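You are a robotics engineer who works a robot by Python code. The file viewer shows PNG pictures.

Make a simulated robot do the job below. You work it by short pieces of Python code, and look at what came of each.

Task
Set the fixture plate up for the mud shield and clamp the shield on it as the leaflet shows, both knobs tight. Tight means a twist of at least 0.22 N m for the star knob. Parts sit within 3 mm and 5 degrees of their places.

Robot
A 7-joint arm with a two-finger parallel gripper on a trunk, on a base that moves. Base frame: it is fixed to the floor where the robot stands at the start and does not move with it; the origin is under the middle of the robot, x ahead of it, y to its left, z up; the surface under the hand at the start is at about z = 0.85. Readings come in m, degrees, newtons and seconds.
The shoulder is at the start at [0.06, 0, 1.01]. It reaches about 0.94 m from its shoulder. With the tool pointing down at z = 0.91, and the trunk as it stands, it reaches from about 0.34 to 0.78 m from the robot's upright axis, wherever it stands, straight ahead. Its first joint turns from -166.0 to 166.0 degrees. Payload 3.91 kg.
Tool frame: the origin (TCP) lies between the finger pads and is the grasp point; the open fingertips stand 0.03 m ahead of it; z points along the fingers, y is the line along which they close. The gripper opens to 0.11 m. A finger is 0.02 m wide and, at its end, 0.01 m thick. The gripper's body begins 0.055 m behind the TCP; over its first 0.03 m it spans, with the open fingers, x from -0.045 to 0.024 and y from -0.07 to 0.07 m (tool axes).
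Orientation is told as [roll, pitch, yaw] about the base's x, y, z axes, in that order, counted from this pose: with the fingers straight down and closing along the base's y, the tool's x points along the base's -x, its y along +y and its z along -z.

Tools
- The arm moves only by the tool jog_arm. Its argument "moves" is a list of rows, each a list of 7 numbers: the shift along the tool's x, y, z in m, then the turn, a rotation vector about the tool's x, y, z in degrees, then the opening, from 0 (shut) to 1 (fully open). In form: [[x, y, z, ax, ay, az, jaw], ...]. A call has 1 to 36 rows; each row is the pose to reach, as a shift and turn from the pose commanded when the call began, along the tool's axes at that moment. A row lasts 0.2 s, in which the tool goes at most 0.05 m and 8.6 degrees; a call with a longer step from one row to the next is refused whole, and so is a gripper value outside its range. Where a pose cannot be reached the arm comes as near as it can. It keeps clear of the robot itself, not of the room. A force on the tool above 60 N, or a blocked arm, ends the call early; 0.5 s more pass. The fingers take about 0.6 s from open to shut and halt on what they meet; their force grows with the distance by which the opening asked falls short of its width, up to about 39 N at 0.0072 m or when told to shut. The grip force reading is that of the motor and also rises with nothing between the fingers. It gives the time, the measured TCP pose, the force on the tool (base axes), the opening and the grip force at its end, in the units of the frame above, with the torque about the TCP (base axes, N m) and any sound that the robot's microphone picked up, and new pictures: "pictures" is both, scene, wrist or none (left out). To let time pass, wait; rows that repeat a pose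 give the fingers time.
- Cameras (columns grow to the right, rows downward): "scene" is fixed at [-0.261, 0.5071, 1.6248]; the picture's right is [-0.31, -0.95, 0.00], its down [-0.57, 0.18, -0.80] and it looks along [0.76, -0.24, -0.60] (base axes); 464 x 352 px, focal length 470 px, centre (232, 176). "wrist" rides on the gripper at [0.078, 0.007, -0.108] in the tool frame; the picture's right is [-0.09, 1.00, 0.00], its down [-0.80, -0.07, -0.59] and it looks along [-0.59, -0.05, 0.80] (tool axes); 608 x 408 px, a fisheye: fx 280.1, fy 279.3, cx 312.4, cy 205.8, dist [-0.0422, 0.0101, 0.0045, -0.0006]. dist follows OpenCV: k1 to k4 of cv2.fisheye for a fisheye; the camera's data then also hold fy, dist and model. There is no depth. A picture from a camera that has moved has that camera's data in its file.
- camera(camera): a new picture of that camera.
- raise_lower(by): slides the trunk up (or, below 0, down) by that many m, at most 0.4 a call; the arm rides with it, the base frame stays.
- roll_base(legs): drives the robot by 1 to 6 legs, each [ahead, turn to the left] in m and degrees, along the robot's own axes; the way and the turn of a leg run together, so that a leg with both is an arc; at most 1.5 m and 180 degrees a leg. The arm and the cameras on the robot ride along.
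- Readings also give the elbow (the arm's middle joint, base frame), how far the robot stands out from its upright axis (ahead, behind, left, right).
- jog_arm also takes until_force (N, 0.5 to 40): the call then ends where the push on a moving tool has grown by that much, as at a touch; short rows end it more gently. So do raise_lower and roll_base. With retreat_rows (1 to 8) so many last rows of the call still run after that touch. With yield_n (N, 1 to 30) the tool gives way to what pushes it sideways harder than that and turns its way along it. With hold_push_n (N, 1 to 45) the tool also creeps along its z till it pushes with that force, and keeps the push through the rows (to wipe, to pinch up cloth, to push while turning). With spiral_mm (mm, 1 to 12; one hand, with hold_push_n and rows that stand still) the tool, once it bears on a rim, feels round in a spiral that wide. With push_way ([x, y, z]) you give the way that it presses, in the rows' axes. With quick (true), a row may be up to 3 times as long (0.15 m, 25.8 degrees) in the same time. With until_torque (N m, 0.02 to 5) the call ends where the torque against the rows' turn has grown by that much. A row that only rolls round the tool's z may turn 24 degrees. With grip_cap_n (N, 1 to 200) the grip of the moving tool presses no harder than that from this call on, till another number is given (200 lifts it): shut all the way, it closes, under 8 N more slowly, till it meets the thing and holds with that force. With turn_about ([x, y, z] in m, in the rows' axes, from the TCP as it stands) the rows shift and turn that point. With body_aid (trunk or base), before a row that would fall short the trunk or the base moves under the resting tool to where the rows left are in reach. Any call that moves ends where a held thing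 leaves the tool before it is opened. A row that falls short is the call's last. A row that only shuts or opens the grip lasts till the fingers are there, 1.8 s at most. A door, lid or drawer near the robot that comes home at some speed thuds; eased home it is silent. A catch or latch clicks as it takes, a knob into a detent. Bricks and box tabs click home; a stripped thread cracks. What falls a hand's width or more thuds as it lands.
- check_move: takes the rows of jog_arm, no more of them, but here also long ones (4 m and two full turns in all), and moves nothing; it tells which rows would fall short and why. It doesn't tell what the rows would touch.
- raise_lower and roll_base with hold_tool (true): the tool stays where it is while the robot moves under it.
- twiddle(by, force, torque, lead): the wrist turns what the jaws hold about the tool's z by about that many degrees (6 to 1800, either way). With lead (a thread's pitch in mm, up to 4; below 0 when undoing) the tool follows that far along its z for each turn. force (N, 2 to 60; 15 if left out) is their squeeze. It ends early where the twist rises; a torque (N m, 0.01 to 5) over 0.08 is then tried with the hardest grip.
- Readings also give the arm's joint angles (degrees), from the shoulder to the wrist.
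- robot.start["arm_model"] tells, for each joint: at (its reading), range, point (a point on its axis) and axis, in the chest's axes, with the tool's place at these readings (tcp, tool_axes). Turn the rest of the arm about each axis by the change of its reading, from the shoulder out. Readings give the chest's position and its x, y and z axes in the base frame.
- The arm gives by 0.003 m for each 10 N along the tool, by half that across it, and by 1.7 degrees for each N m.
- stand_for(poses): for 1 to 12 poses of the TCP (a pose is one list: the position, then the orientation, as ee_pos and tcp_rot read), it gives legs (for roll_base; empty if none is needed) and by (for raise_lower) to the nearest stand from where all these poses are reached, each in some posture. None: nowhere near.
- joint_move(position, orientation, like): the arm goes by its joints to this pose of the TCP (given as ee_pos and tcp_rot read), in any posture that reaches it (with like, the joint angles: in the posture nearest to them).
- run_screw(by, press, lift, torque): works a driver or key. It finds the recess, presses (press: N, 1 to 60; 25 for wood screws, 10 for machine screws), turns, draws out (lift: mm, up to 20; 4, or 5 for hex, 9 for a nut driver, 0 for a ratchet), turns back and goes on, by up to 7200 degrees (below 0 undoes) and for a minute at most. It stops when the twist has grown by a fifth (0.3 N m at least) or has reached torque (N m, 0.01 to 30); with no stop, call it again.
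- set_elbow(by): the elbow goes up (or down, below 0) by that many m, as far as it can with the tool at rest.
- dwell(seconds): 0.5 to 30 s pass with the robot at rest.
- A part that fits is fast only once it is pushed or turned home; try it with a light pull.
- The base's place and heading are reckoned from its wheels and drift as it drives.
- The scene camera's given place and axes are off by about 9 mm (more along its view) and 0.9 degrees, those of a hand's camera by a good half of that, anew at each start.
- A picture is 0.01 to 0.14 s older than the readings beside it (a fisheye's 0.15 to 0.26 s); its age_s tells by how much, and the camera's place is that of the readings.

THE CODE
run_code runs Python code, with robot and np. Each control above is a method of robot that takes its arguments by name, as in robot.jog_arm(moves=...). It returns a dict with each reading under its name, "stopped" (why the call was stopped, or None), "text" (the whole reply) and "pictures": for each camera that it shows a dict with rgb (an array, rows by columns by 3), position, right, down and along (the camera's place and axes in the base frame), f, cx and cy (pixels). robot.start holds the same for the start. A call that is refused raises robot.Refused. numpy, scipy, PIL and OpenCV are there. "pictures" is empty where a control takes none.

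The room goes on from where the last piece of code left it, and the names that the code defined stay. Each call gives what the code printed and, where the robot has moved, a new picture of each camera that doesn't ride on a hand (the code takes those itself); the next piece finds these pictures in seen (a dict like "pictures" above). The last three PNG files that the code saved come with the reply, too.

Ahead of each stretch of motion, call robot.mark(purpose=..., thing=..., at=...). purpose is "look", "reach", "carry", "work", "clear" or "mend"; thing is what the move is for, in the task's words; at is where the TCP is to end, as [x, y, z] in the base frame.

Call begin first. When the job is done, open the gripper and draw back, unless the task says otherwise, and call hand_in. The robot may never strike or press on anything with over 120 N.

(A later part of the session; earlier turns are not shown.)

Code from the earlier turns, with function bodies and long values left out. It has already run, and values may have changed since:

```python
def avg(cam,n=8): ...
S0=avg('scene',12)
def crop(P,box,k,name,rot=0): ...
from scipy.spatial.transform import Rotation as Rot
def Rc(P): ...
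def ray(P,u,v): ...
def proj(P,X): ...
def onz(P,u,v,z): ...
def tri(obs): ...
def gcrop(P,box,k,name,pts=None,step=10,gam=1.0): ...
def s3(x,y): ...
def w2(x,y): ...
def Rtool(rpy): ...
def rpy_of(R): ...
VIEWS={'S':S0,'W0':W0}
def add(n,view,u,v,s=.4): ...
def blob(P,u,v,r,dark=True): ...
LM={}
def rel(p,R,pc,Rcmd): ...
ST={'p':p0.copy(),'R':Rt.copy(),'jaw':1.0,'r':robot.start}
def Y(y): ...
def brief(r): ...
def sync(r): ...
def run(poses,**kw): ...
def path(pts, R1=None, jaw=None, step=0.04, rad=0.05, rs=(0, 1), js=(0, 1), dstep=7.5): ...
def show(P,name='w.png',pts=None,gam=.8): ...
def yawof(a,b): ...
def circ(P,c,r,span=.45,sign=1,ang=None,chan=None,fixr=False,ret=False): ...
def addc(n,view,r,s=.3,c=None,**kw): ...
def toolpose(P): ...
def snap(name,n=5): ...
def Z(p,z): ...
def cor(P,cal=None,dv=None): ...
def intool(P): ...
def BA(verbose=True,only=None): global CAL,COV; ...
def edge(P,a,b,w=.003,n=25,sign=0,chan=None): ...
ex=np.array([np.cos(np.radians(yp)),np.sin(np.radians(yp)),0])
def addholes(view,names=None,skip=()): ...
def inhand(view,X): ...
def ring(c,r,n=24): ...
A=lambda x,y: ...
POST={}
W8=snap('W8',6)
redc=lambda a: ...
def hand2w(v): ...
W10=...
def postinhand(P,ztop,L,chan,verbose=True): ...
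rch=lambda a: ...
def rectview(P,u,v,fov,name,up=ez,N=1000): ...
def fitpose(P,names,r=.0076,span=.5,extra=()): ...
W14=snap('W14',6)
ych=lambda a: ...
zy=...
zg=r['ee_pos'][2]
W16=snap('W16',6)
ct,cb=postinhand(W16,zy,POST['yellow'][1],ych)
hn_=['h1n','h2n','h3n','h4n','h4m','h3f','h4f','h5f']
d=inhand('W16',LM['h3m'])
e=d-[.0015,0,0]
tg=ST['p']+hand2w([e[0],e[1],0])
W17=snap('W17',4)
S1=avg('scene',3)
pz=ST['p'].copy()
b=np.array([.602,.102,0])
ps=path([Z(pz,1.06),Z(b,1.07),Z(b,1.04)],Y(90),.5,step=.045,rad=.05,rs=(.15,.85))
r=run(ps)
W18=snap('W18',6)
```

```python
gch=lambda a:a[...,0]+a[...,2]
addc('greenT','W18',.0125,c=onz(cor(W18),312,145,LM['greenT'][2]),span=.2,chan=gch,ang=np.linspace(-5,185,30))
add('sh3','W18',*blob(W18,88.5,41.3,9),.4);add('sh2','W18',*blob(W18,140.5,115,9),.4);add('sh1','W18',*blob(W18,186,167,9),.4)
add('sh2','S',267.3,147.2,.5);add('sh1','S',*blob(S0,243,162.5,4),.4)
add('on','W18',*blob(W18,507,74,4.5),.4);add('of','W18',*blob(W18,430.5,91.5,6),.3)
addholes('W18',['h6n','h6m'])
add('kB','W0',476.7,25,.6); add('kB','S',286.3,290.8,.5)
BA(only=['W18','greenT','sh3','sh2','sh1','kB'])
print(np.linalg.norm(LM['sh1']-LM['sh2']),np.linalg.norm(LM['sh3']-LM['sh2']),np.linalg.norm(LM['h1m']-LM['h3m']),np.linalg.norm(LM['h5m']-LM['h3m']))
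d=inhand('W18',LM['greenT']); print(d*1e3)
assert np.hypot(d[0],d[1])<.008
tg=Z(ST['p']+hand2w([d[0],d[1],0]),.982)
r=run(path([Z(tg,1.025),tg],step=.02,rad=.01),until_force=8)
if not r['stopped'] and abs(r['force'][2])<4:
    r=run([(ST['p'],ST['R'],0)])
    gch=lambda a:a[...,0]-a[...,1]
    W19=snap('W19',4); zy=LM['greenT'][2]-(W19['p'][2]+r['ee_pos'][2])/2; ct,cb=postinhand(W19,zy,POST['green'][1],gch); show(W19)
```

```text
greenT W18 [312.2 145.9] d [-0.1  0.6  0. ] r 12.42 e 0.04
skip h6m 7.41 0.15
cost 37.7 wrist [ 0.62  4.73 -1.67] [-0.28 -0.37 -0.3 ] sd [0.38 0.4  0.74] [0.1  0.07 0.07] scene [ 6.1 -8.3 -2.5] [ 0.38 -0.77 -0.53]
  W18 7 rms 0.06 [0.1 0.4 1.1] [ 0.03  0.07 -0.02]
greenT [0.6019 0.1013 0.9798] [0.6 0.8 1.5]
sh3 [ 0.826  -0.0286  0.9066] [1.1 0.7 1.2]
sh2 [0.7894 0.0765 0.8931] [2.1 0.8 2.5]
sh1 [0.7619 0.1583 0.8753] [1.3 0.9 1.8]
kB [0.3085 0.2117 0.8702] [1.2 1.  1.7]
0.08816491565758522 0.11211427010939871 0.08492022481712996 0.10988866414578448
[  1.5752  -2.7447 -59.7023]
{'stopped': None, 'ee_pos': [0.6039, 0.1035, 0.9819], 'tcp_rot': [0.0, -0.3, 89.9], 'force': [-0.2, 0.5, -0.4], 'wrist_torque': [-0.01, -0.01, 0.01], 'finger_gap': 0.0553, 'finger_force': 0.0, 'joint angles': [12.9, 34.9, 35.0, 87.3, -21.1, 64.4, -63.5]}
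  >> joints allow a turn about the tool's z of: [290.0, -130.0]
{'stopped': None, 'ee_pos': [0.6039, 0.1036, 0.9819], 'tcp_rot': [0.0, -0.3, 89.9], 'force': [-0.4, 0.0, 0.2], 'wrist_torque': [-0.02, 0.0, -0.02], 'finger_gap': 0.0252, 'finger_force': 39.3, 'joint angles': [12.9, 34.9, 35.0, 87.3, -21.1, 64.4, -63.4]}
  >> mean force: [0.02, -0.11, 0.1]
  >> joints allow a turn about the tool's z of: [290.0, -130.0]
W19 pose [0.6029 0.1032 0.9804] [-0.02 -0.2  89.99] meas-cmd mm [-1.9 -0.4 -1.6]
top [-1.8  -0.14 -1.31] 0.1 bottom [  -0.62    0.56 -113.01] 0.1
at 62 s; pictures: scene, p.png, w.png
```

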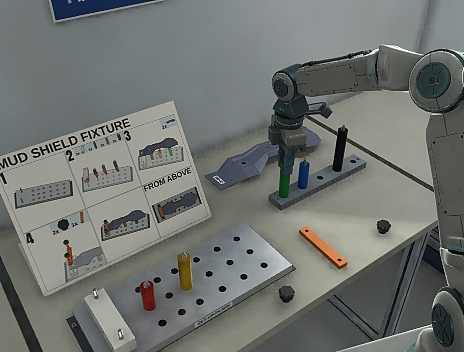

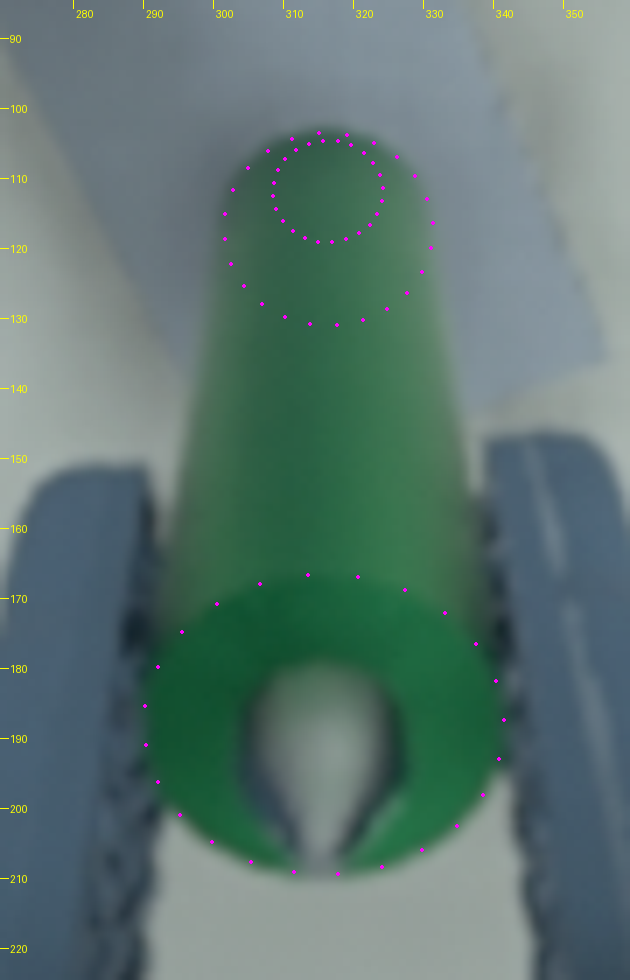

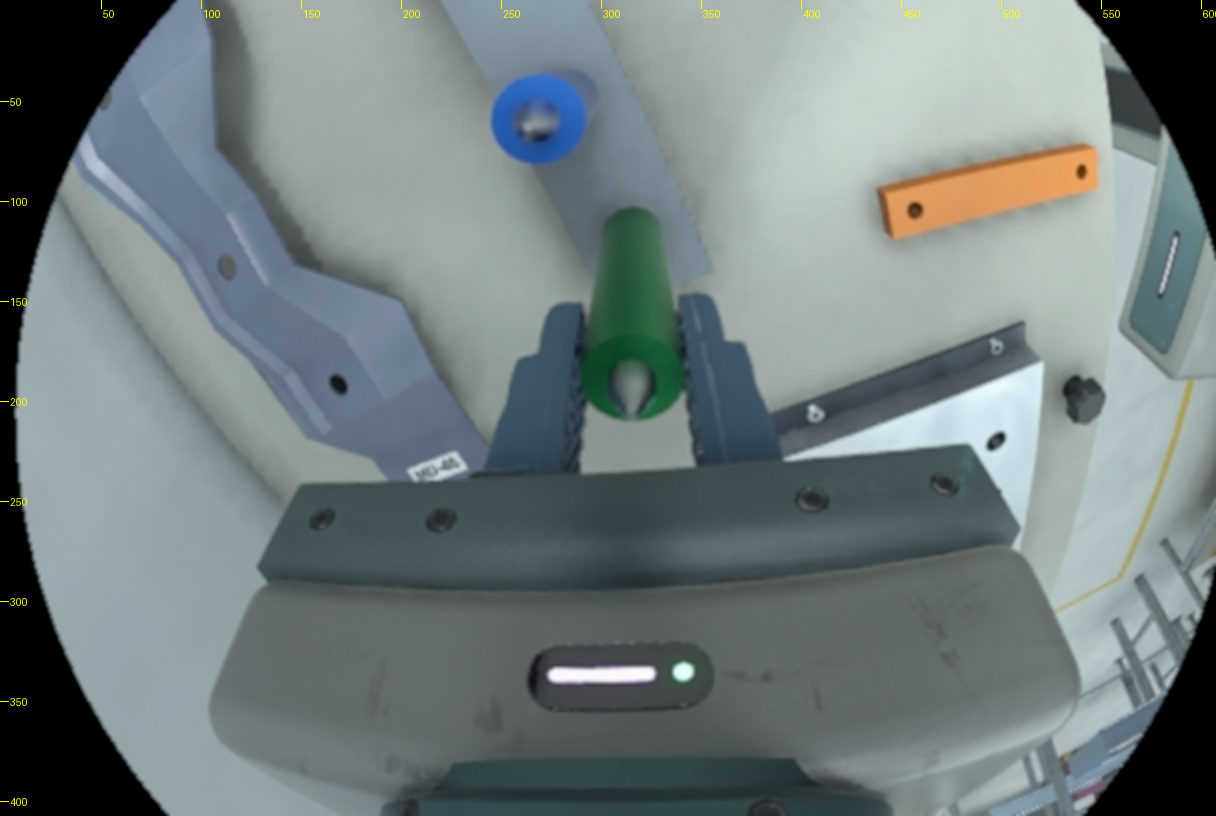

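```python
zg=r['ee_pos'][2]; cb0=cb
robot.mark(purpose='carry',thing='green post',at=Z(LM['h5m'],zg+.003).tolist())
tg=Z(LM['h5m']-hand2w([cb[0],cb[1],0]),1.011)
ps=[(ST['p']+[0,0,.004],ST['R'],0)]+path([Z(ST['p'],1.055),Z(tg,1.05),tg],step=.04,rad=.035); print(len(ps),[p.round(3) for p,_,_ in ps[:5]])
r=run(ps)
W20=snap('W20',6); show(W20,pts=proj(cor(W20),np.array(list(LM.values()))))
ct,cb=postinhand(W20,zy,POST['green'][1],gch)
hn_=['h6n','h6m','h6f','h5n','h5f','h4n']; fitpose(W20,hn_); d=inhand('W20',LM['h5m']); print(d*1e3)
```

```text
12 [array([0.605, 0.104, 0.986]), array([0.605, 0.104, 0.997]), array([0.605, 0.104, 1.026]), array([0.589, 0.121, 1.053]), array([0.562, 0.149, 1.054])]
{'stopped': None, 'ee_pos': [0.4186, 0.3018, 1.0118], 'tcp_rot': [0.0, -0.3, 89.9], 'force': [-0.6, 0.2, -1.9], 'wrist_torque': [0.0, -0.03, 0.02], 'finger_gap': 0.0252, 'finger_force': 38.8, 'joint angles': [-5.3, 22.0, 43.6, 103.6, -16.9, 61.0, -34.8]}
  >> joints allow a turn about the tool's z of: [220.0, -180.0]
W20 pose [0.4174 0.3013 1.0117] [ 0.02 -0.09 89.94] meas-cmd mm [-0.4 -0.7  0.7]
top [-1.78 -0.   -1.31] 0.13 bottom [  -0.95    0.12 -113.01] 0.18
fit 6 rms 0.13 [0.4191 0.3006 1.0111] [ 0.04 -0.08 89.91]
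[   0.5596    1.7539 -139.1409]
at 65 s; pictures: scene, w.png, p.png
```

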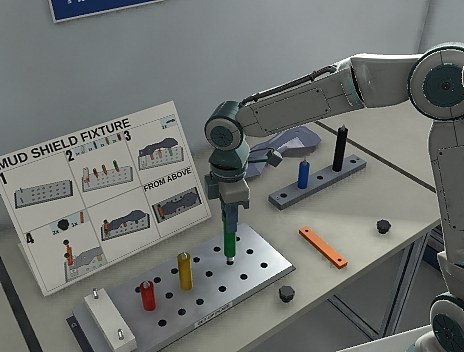

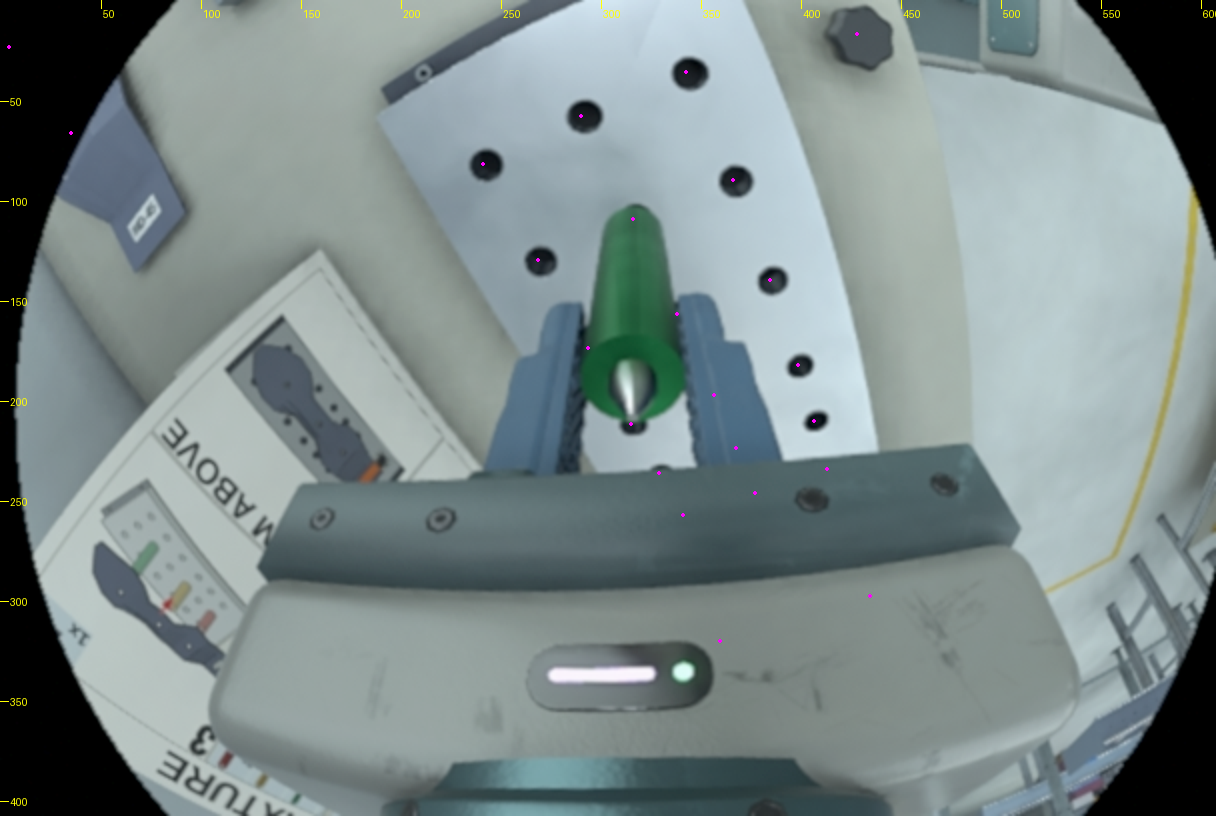

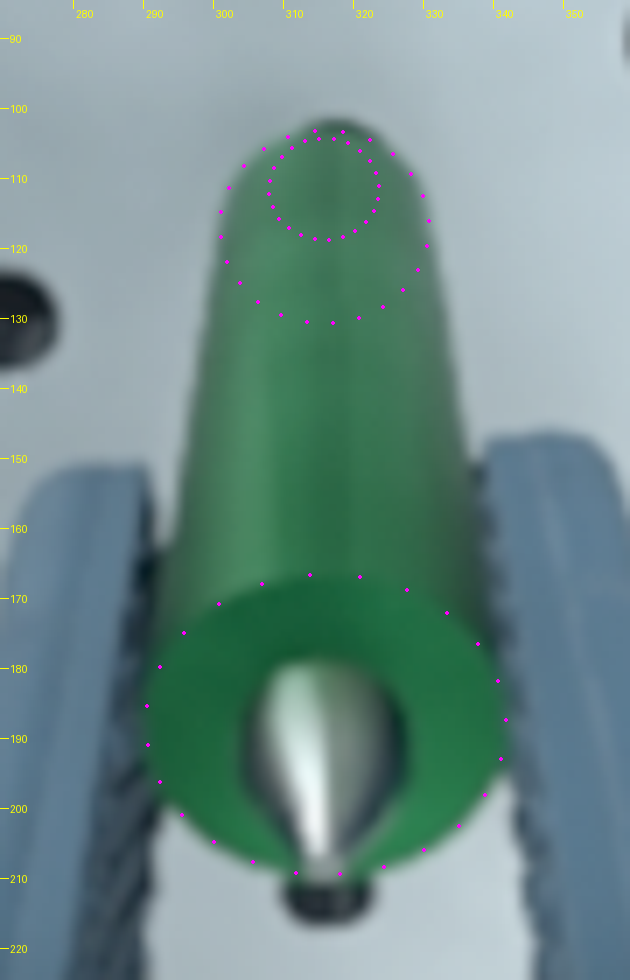

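```python
e=d-[-.0005,.0003,0]
tg=ST['p']+hand2w([e[0],e[1],0])
r=run([(Z(tg,z),ST['R'],0) for z in(1.008,1.004,1.001,.998,.994,.989,.986,.983,.980,.977,.974)],until_force=10)
W21=snap('W21',4); fitpose(W21,hn_); print(inhand('W21',LM['h5m'])*1e3); postinhand(W21,zy,POST['green'][1],gch)
S1=avg('scene',3); gcrop(S1,(200,215,260,275),14,'a.png',proj(cor(S1),ring(LM['h5m'],.0128))); show(W21)
```

```text
{'stopped': "stopped in row 10: the force on the tool changed by as much as was asked; the commanded pose now lies on the row's line, as far along as the tool got", 'ee_pos': [0.416, 0.3042, 0.9854], 'tcp_rot': [-0.2, -0.3, 89.9], 'force': [0.5, 1.8, 1.0], 'wrist_torque': [-0.02, -0.09, -0.01], 'finger_gap': 0.0251, 'finger_force': 39.1, 'joint angles': [-6.6, 23.7, 42.4, 106.1, -18.7, 57.1, -33.0]}
  >> joints allow a turn about the tool's z of: [230.0, -180.0]
  >> stopped in row 10: the force on the tool changed by as much as was asked; the commanded pose now lies on the row's line, as far along as the tool got
W21 pose [0.4147 0.303  0.9851] [-0.21 -0.12 90.  ] meas-cmd mm [-1.3 -1.2 -0.3]
fit 6 rms 0.16 [0.4166 0.302  0.9848] [-0.15 -0.12 89.95]
[  -0.9383   -0.2824 -112.7804]
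top [-1.8  -0.01 -1.31] 0.1 bottom [  -0.65   -0.09 -113.01] 0.18
at 67 s; pictures: scene, p.png, a.png, w.png
```

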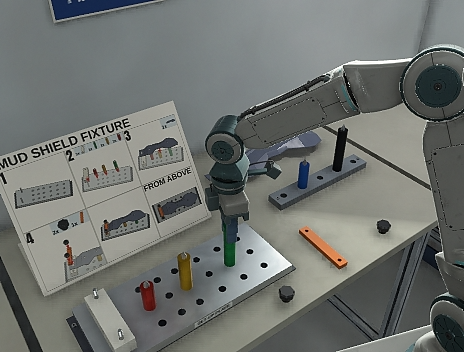

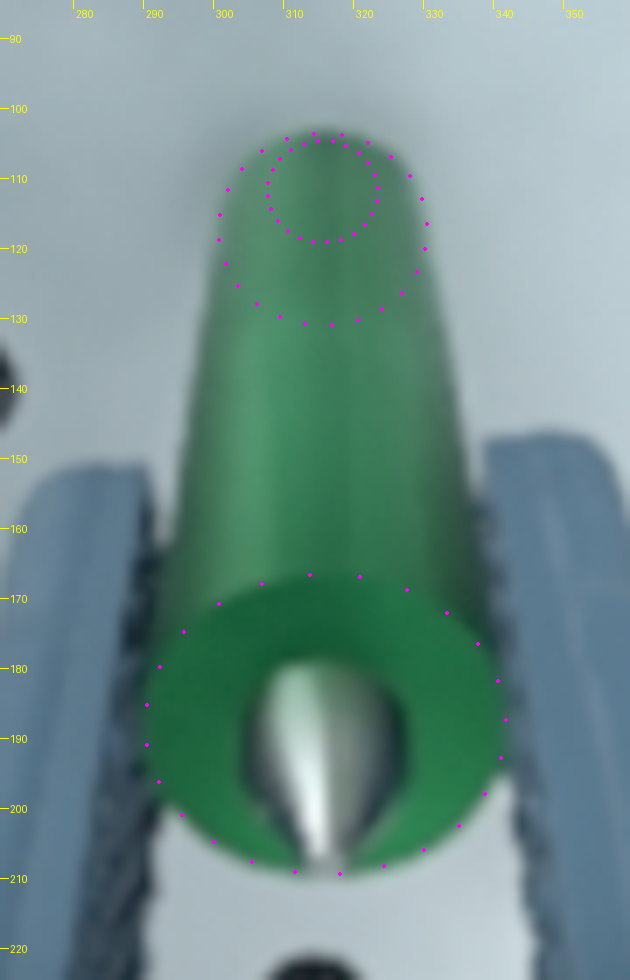

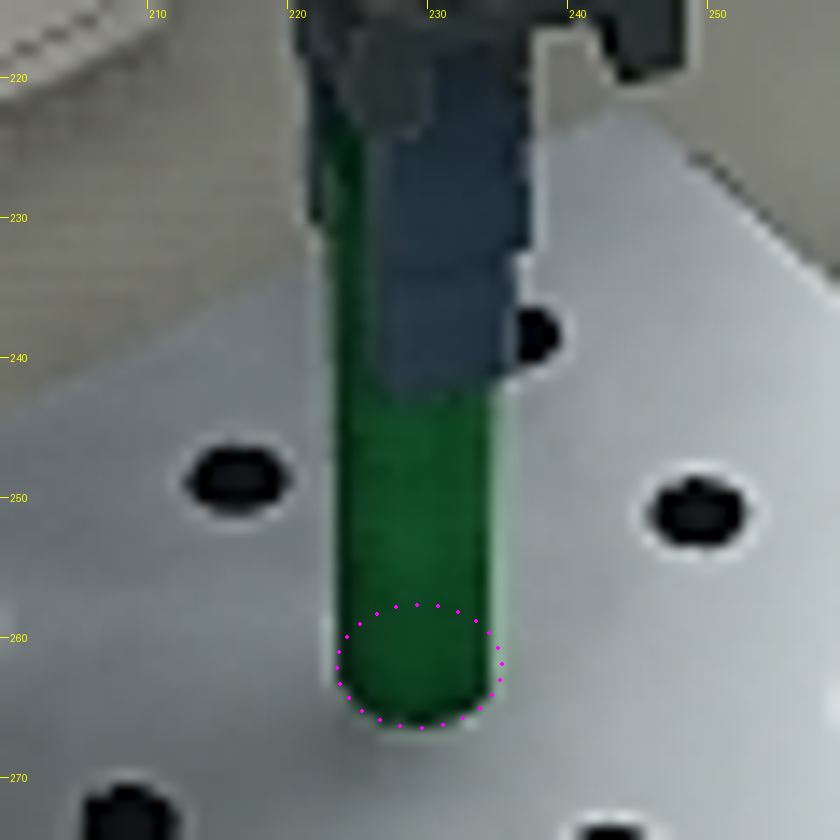

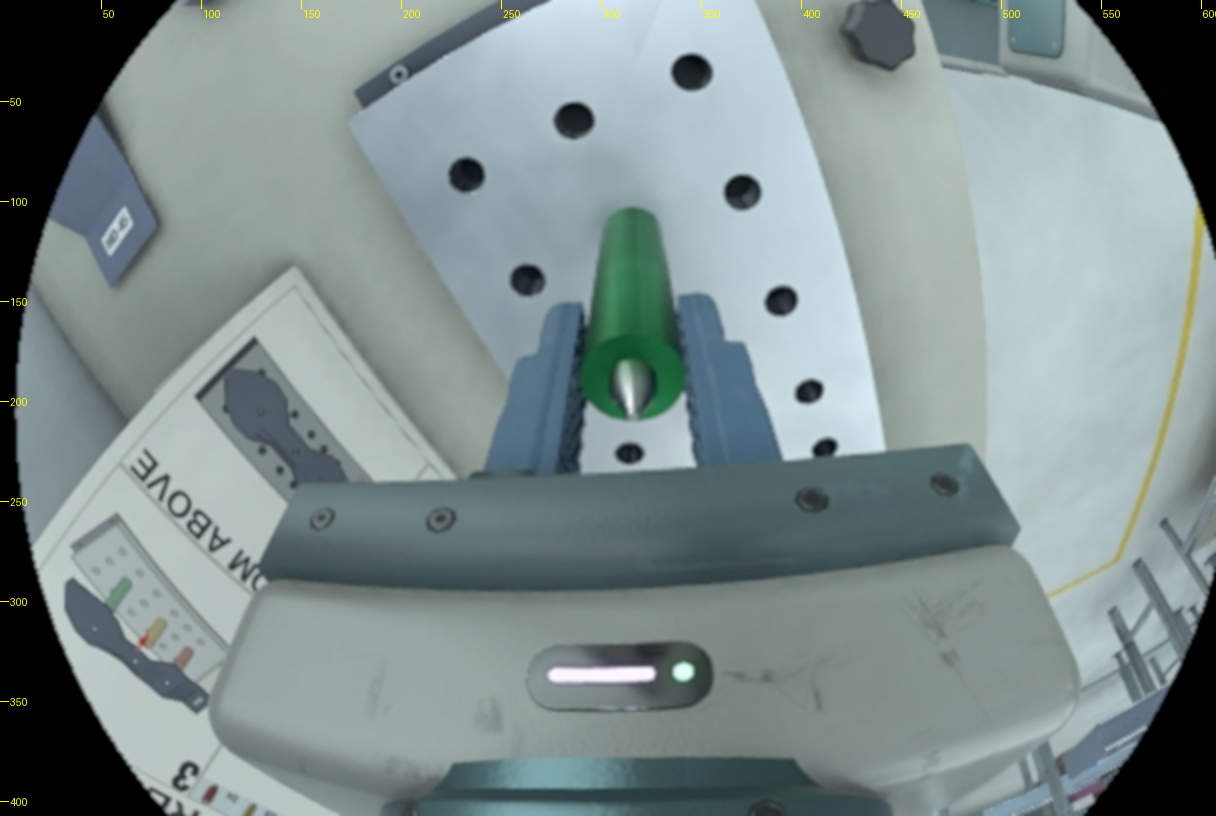

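```python
add('sh2','W19',*blob(W19,113,132.5,10),.4);add('sh1','W19',*blob(W19,168.5,191,9),.4)
add('on','W19',*blob(W19,540,85,5),.4);add('of','W19',*blob(W19,457,104,7),.3); addholes('W19',['h6n'])
addholes('W20',hn_);addholes('W21',hn_)
add('tabA','S',204,175.3,.6);add('tabB','S',220.5,189.3,.6);add('tabA','W20',67.5,135.3,.6);add('tabB','W20',92.3,106,.6);add('tabA','W21',56.3,142.5,.6);add('tabB','W21',78.3,112,.6)
add('kB','W20',431,18.5,.7)
BA(only=['W19','W20','W21','sh3','sh2','sh1','tabA','tabB','kB','h5m'])
gcrop(W19,(30,20,250,245),6,'a.png',gam=.8);gcrop(W18,(55,0,245,225),6,'b.png',gam=.8);gcrop(S0,(198,118,326,195),11,'c.png',gam=.7,step=5)
```

```text
cost 44.9 wrist [ 0.4   4.78 -2.31] [-0.27 -0.34 -0.29] sd [0.37 0.39 0.7 ] [0.09 0.06 0.06] scene [ 7.1 -8.3 -3. ] [ 0.38 -0.81 -0.5 ]
  W20 9 rms 0.16 [ 1.  -0.2 -0.7] [-0.    0.02 -0.  ]
  W21 8 rms 0.13 [ 1.1 -0.5 -0.3] [-0.01 -0.02 -0.03]
  W19 5 rms 0.05 [ 0.  -0.1  0.4] [-0.01 -0.02  0.01]
h5m [0.4166 0.3013 0.8727] [0.5 0.5 0.8]
sh3 [ 0.8261 -0.0288  0.9067] [1.  0.7 1.2]
sh2 [0.7894 0.0765 0.893 ] [2.  0.8 2.3]
sh1 [0.7615 0.1584 0.8757] [1.2 0.9 1.6]
kB [0.3072 0.2124 0.8715] [0.7 0.7 1.4]
tabA [0.7635 0.272  0.8548] [5.5 0.9 4. ]
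tabB [0.6865 0.2463 0.8587] [5.  0.8 4.5]
at 67 s; pictures: a.png, b.png, c.png
```

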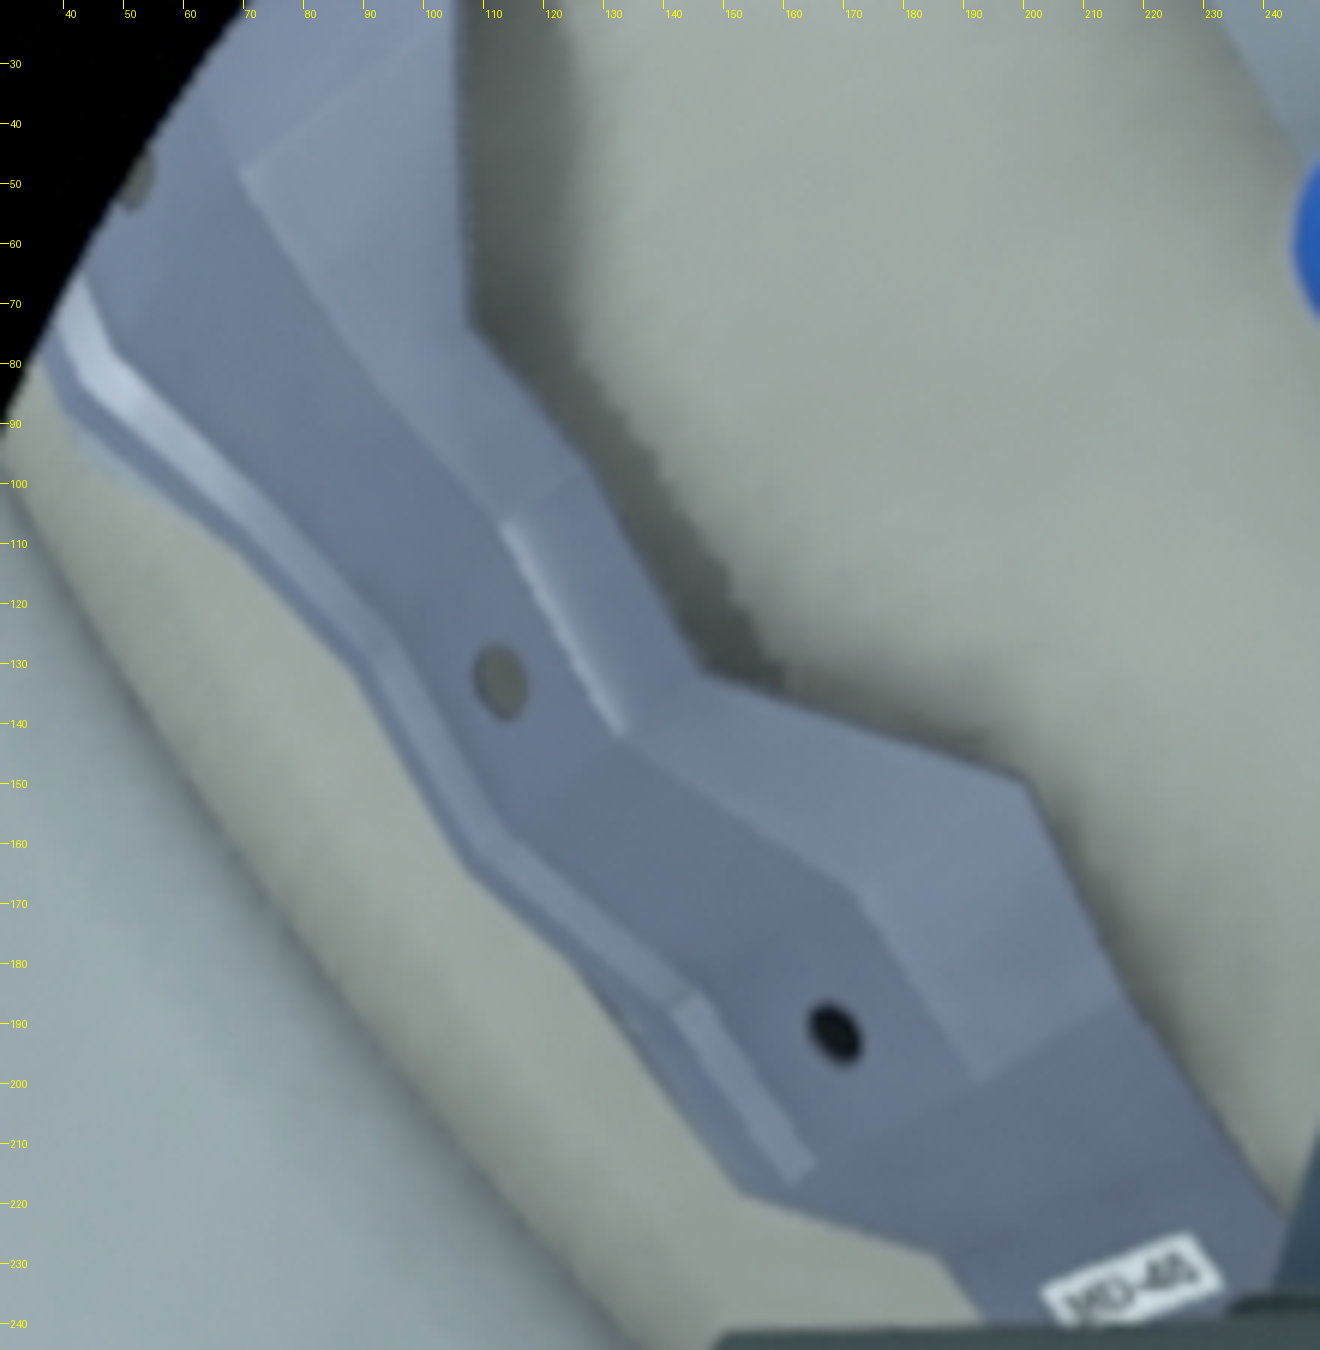

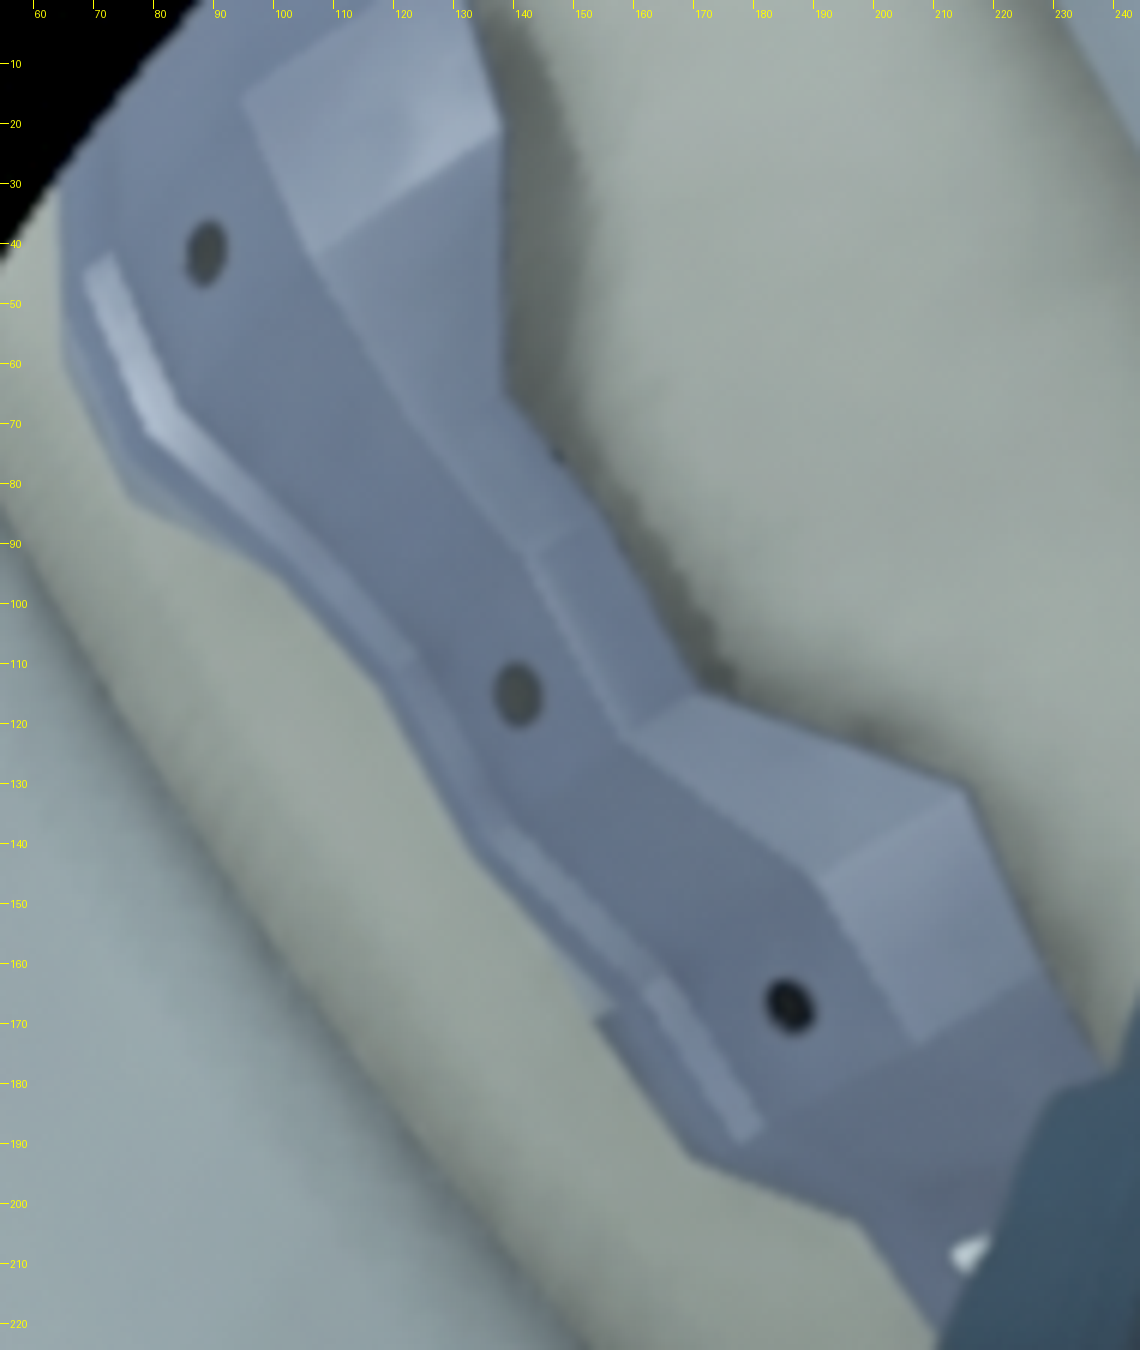

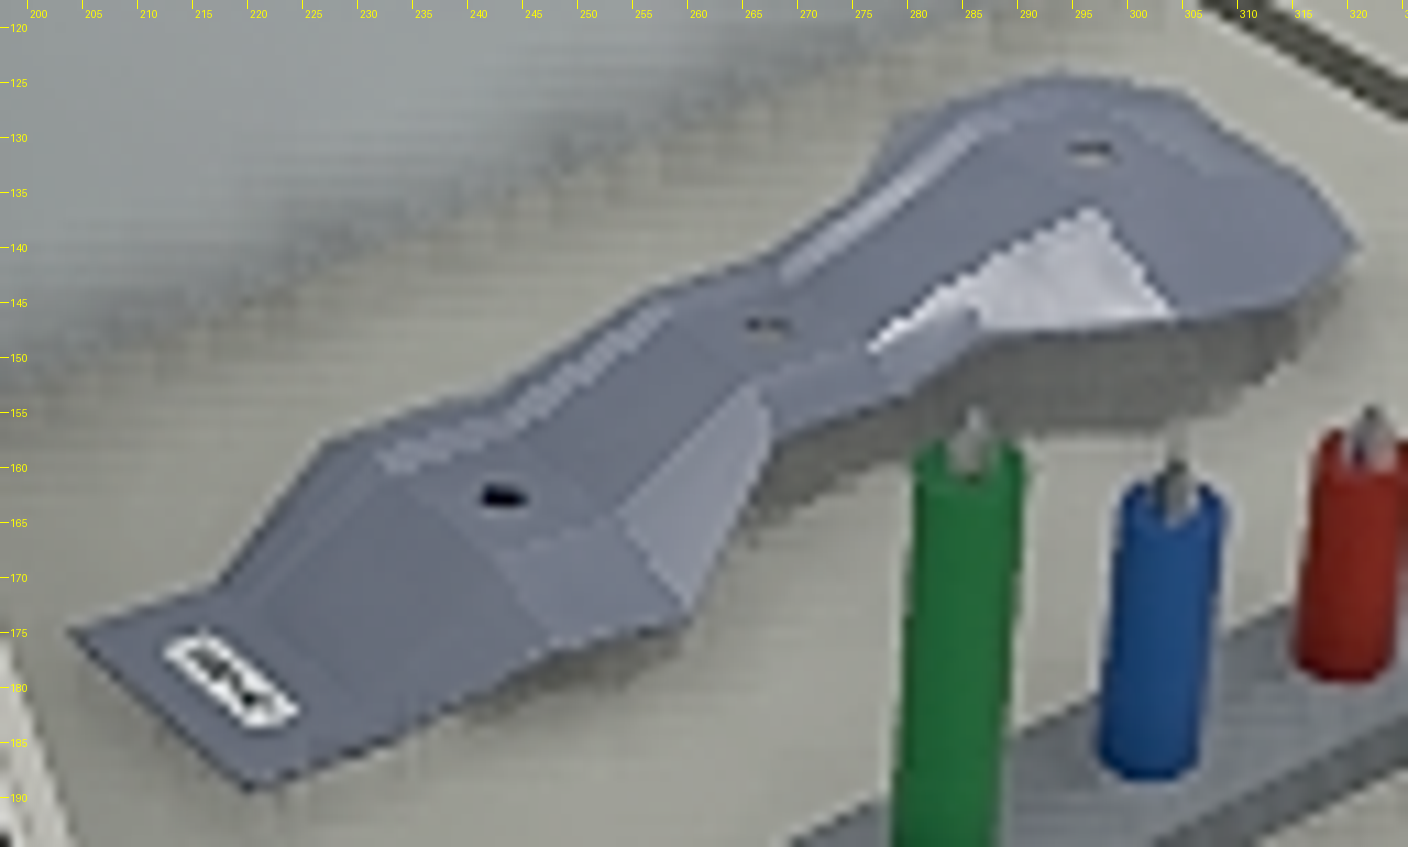

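```python
ys=yawof(LM['sh3'],LM['sh1']); sx=np.array([np.cos(np.radians(ys)),np.sin(np.radians(ys)),0]); sy=np.array([-sx[1],sx[0],0]); print(ys)
A_,B_,C_=cor(W19),cor(W18),cor(S0)
for n,o in {'waist near tabside':[(A_,146.5,131),(B_,170.5,114),(C_,268,157.7)],'waist near tipside':[(A_,127.7,96.5),(B_,153.7,84),(C_,280,153)],'neck near':[(A_,107.7,74),(B_,138.5,65),(C_,287,147.7)],
 'waist far tabside':[(A_,107.3,165),(B_,133,142)],'waist far tipside':[(A_,88.3,131.5),(B_,117.7,114.5)],'wide near':[(A_,201,149.3),(B_,216,130.7),(C_,260.3,174)],'wide2 near':[(A_,217.3,185),(B_,228.5,161),(C_,247.7,177)]}.items():
    X,e=tri(o); print(n,np.array([(X-LM['sh2'])@sx,(X-LM['sh2'])@sy,X[2]]),e)
X,e=tri([(cor(W8),115.5,108.5),(cor(W10),97.5,117.5),(cor(W14),177.5,137.5),(C_,320.8,140)]); print('tip',(X-LM['sh2'])@sx,(X-LM['sh2'])@sy,X[2],e)
def tilt(R,a): return R@Rot.from_rotvec([0,a,0],degrees=True).as_matrix()
for z in(.895,1.0,1.08):
  for a in(-5.7,0,5.7): print(z,a,robot.check_move(moves=[rel(Z(ST['p'],1.08),ST['R'],ST['p'],ST['R'])+[.8],rel(Z(LM['sh2'],z),tilt(Y(ys),a),ST['p'],ST['R'])+[.8]])['text'])
print('wall',[(onz(A_,u,v,.85)-LM['sh2'])@sy for u,v in((50,125),(140,250))])
```

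```text
109.03268620233136
waist near tabside [0.0199 0.0271 0.8809] [array([ 0.1, -0.1]), array([ 0.2, -0.3]), array([-0.1, -0.1])]
waist near tipside [-0.0197  0.032   0.884 ] [array([-0.9, -0.8]), array([ 1.2, -0.1]), array([-0.3, -0.2])]
neck near [-0.049   0.0294  0.8887] [array([-0.3, -0.3]), array([0.2, 0.2]), array([-0.,  0.])]
waist far tabside [ 0.0201 -0.0291  0.897 ] [array([-0.4, -0.5]), array([0.3, 0.5])]
waist far tipside [-0.0203 -0.0299  0.892 ] [array([0.1, 0.2]), array([-0.1, -0.1])]
wide near [0.068  0.0539 0.8603] [array([0.1, 0. ]), array([ 0.1, -0.2]), array([-0.1, -0.1])]
wide2 near [0.108  0.0486 0.8646] [array([-0.1, -0.2]), array([ 0.3, -0.1]), array([-0.1, -0.1])]
tip -0.206146577880937 0.011430875547386421 0.8503862219129555 [array([ 0.8, -0.1]), array([ 1.1, -0.7]), array([ 0.1, -1.1]), array([-0.3, -0.9])]
0.895 -5.7 would fall short: row 2 (row 2: the arm is stretched; short by 0.013 m and 1.0 degrees; no clear posture reaches the last pose from here; it does with the base 0.1 m ahead and 0.0 to the left; it does with the tool turned by [10.0, -28.0, -3.0] degrees about the base axes; with body_aid the robot looks for a place from which the rows are in reach)
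0.895 0 would fall short: row 2 (row 2: the arm is stretched; short by 0.006 m and 0.0 degrees; the last pose is in reach with the trunk moved by 0.05 m; with body_aid the robot looks for a place from which the rows are in reach)
0.895 5.7 every row is in reach
1.0 -5.7 would fall short: row 2 (row 2: the arm is stretched; short by 0.038 m and 2.0 degrees; no clear posture reaches the last pose from here; it does with the base 0.1 m ahead and 0.0 to the left; it does with the tool turned by [10.0, -28.0, -3.0] degrees about the base axes; with body_aid the robot looks for a place from which the rows are in reach)
1.0 0 would fall short: row 2 (row 2: the arm is stretched; short by 0.034 m and 1.0 degrees; the last pose is in reach with the trunk moved by 0.15 m; with body_aid the robot looks for a place from which the rows are in reach)
1.0 5.7 would fall short: row 2 (row 2: the arm is stretched; short by 0.029 m and 1.0 degrees; the last pose is in reach with the trunk moved by 0.1 m; with body_aid the robot looks for a place from which the rows are in reach)
1.08 -5.7 would fall short: row 2 (row 2: the arm is stretched; short by 0.071 m and 3.0 degrees; no clear posture reaches the last pose from here; it does with the base 0.1 m ahead and 0.0 to the left and the trunk moved by 0.15; with body_aid the robot looks for a place from which the rows are in reach)
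1.08 0 would fall short: row 2 (row 2: the arm is stretched; short by 0.067 m and 3.0 degrees; no clear posture reaches the last pose from here; it does with the base 0.1 m ahead and 0.0 to the left and the trunk moved by 0.15; it does with the tool turned by [10.0, -28.0, 0.0] degrees about the base axes; with body_aid the robot looks for a place from which the rows are in reach)
1.08 5.7 would fall short: row 2 (row 2: the arm is stretched; short by 0.064 m and 3.0 degrees; no clear posture reaches the last pose from here; it does with the base 0.1 m ahead and 0.0 to the left and the trunk moved by 0.15; it does with the tool turned by [10.0, -28.0, 3.0] degrees about the base axes; with body_aid the robot looks for a place from which the rows are in reach)
wall [np.float64(-0.14008424861401628), np.float64(-0.15188027137290164)]
at 67 s; pictures: scene
```

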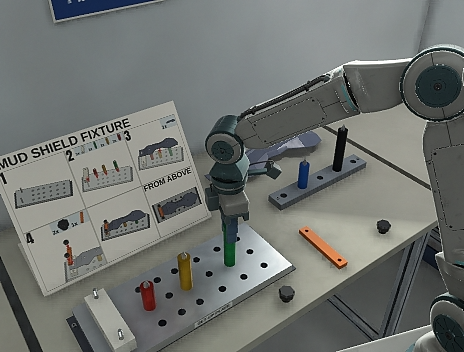

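```python
for v,pts in {'W0':[(250,80),(330,46),(420,15)],'W18':[(528,130),(521,40),(526,210)],'W20':[(470,100),(484,200)]}.items():
    print(v,[(onz(cor(VIEWS[v]),*p,.85)@ex).round(3) for p in pts])
print('chest light',tri([(cor(W14),553,229),(cor(W18),559.5,118),(cor(W19),583.5,132)]))
print('chest corner',tri([(cor(W14),534.5,244),(cor(W18),540,148),(cor(W19),560,162.5),(cor(W20),456.5,28)]))
print('chest corner top',tri([(cor(W14),548,266),(cor(W18),551,168.5),(cor(W19),577,185)]))
gcrop(W20,(420,0,608,150),6,'a.png');gcrop(W14,(490,40,608,340),4,'b.png'); gcrop(S0,(290,190,464,352),6,'c.png',gam=.7)
```

```text
W0 [np.float64(0.324), np.float64(0.327), np.float64(0.323)]
W18 [np.float64(0.328), np.float64(0.322), np.float64(0.324)]
W20 [np.float64(0.331), np.float64(0.327)]
chest light (array([0.1741, 0.1305, 0.8039]), [array([0.1, 0.1]), array([0. , 0.4]), array([-0.2, -0.6])])
chest corner (array([0.2068, 0.1987, 0.7879]), [array([-4.8,  4. ]), array([-5.1, -0.2]), array([-4.1,  0. ]), array([ 19.5, -10. ])])
chest corner top (array([0.1815, 0.2135, 0.8364]), [array([-4.8, -0.6]), array([ 5.3, -0.2]), array([1. , 0.5])])
at 67 s; pictures: a.png, b.png, c.png
```

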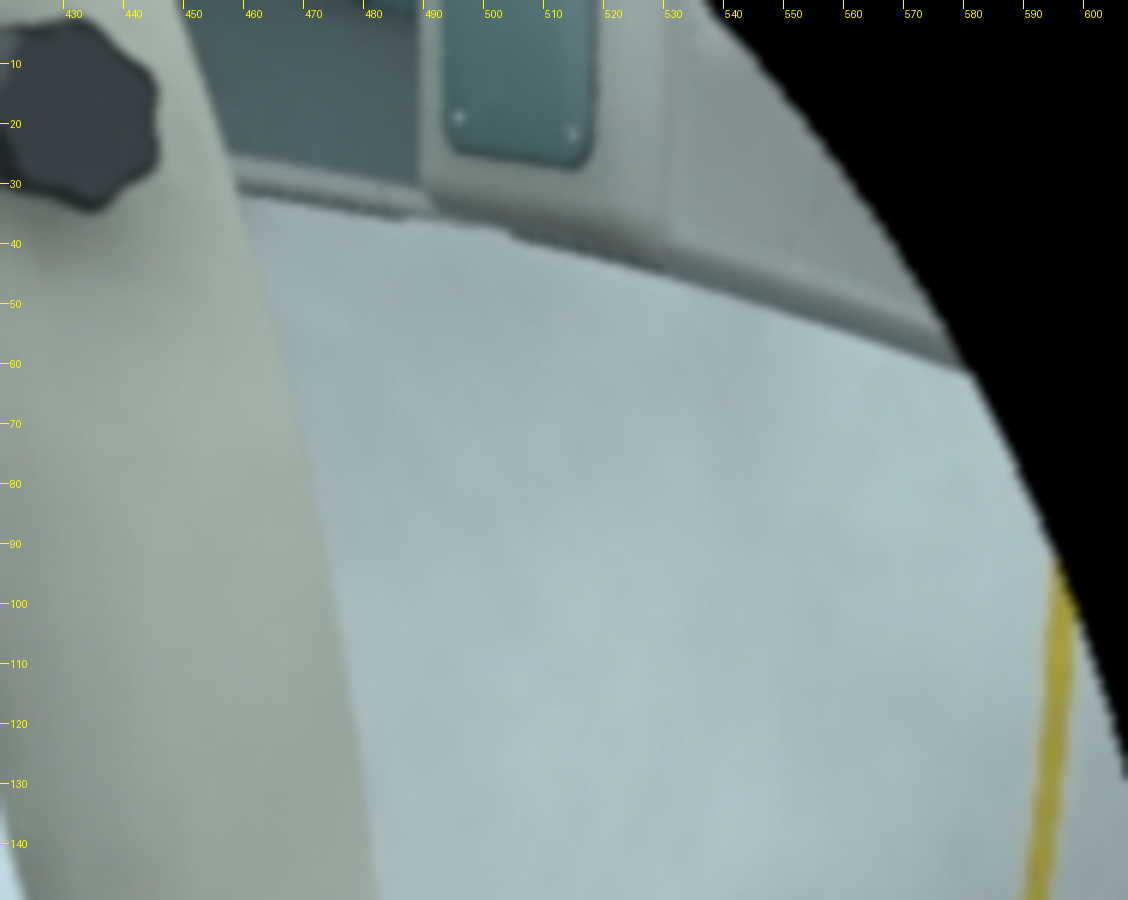

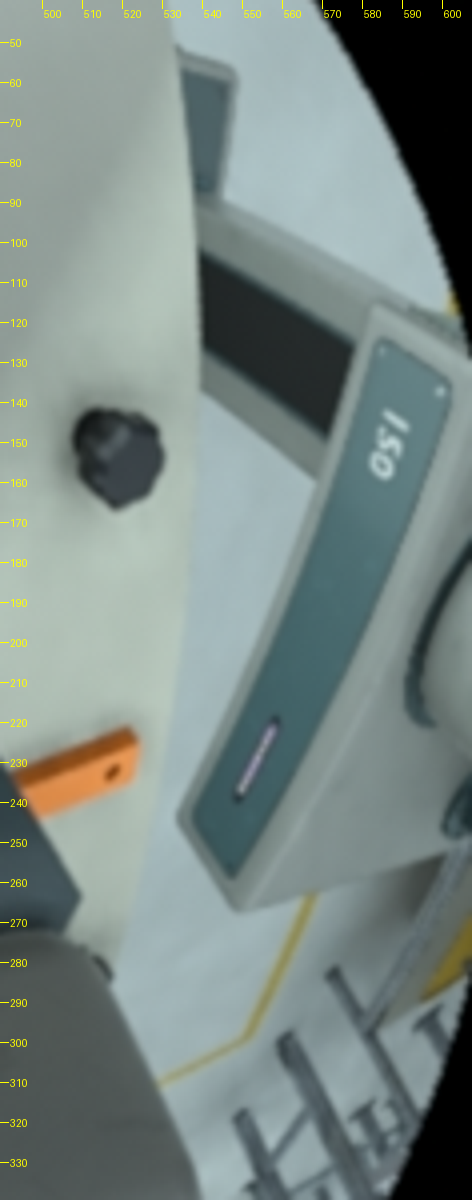

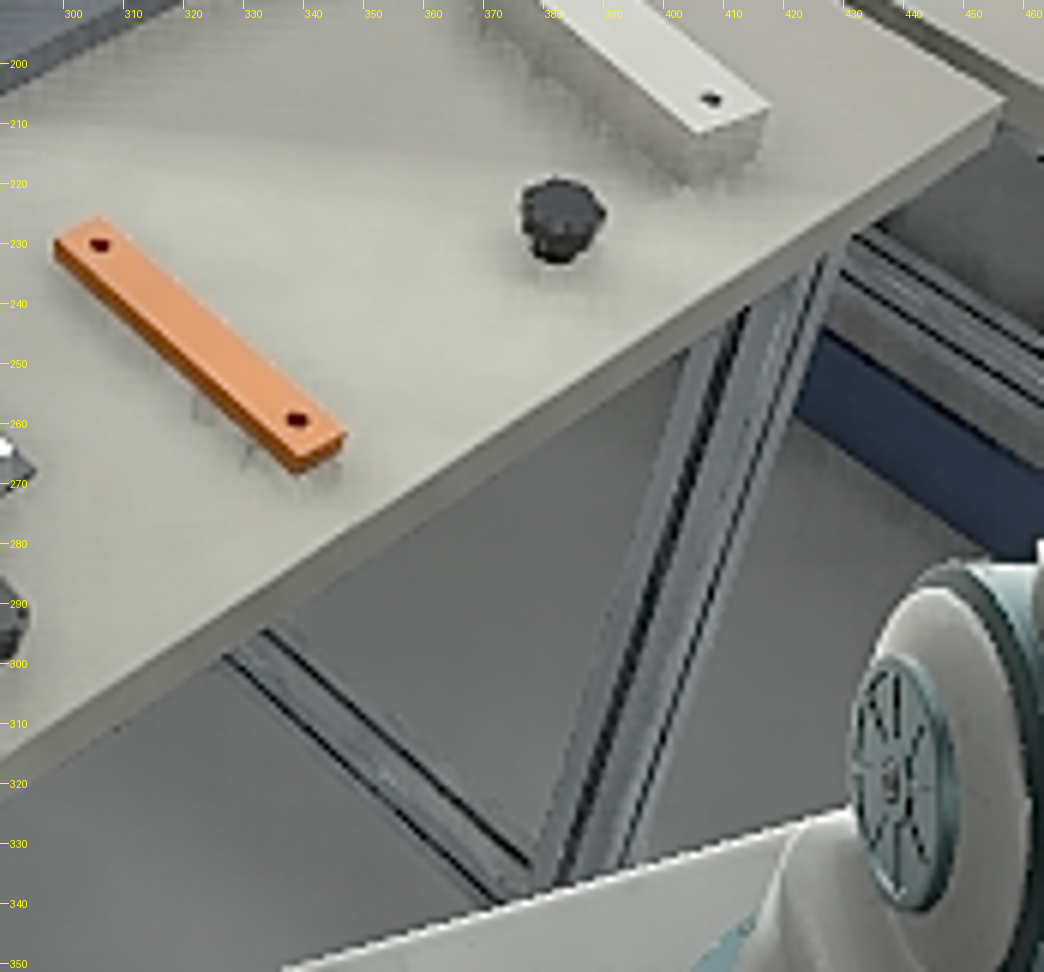

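```python
pz=ST['p'].copy()
robot.mark(purpose='clear',thing='green post',at=Z(pz,1.06).tolist())
r=run([(pz,ST['R'],.82)])
robot.mark(purpose='reach',thing='mud shield',at=Z(LM['sh2'],.895).tolist())
tg=Z(LM['sh2']-[.047,0,0],.985)
ps=path([Z(pz,1.085),[.62,.15,1.05],tg],Y(ys),.82,step=.042,rad=.05,rs=(.2,.9)); print(len(ps),[p.round(3) for p,_,_ in ps[:4]])
ck=robot.check_move(moves=[[float(x) for x in rel(p,R,ST['p'],ST['R'])]+[j] for p,R,j in ps])['text']; print(ck)
assert 'every' in ck
r=run(ps); pb=np.array(r['ee_pos'])
r=robot.roll_base(legs=[[.045,0]]); print(r['text']); sync(r)
W22=snap('W22',8); show(W22,pts=proj(cor(W22),np.array(list(LM.values()))))
```

```text
{'stopped': None, 'ee_pos': [0.4155, 0.3038, 0.9842], 'tcp_rot': [0.1, -0.4, 89.9], 'force': [-0.3, -0.3, -0.6], 'wrist_torque': [0.0, -0.04, -0.02], 'finger_gap': 0.0907, 'finger_force': 0.2, 'joint angles': [-6.4, 23.7, 42.6, 106.2, -18.4, 57.1, -33.3]}
  >> mean force: [0.14, 0.06, -0.17]
  >> joints allow a turn about the tool's z of: [230.0, -180.0]
14 [array([0.416, 0.304, 1.   ]), array([0.416, 0.304, 1.03 ]), array([0.424, 0.298, 1.068]), array([0.454, 0.276, 1.078])]
every row is in reach
{'stopped': None, 'ee_pos': [0.7418, 0.0761, 0.981], 'tcp_rot': [0.4, -0.3, 108.9], 'force': [-0.4, -0.2, 0.2], 'wrist_torque': [-0.04, -0.01, 0.03], 'finger_gap': 0.0907, 'finger_force': 0.1, 'joint angles': [4.9, 59.1, 34.2, 40.8, -28.7, 86.1, -92.3]}
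  >> joints allow a turn about the tool's z of: [280.0, -80.0]
time: 72.4
ee_pos: [0.7888, 0.0751, 0.9806]
tcp_rot: [0.4, -0.2, 108.9]
force: [0.1, -0.1, 0.3]
wrist_torque: [0.01, 0.01, 0.0]
finger_gap: 0.0907
finger_force: 0.1
joint angles: [4.9, 59.0, 34.2, 40.9, -28.7, 86.0, -92.2]
elbow: [0.4485, -0.0086, 1.1814]
trunk travel left (down, up): [-0.457, 0.153]
robot x, y, heading: [0.0447, -0.0004, 0.0]
stands out: [0.805, 0.25, 0.258, 0.258]
chest position: [0.0461, 0.0005, 1.0117]
chest axes: [[1.0, -0.0016, -0.0004], [0.0016, 1.0, -0.0001], [0.0004, 0.0001, 1.0]]
W22 pose [0.7881 0.073  0.9813] [  0.46  -0.16 108.94] meas-cmd mm [-0.7 -2.1  0.7]
at 72 s; pictures: scene, w.png
```

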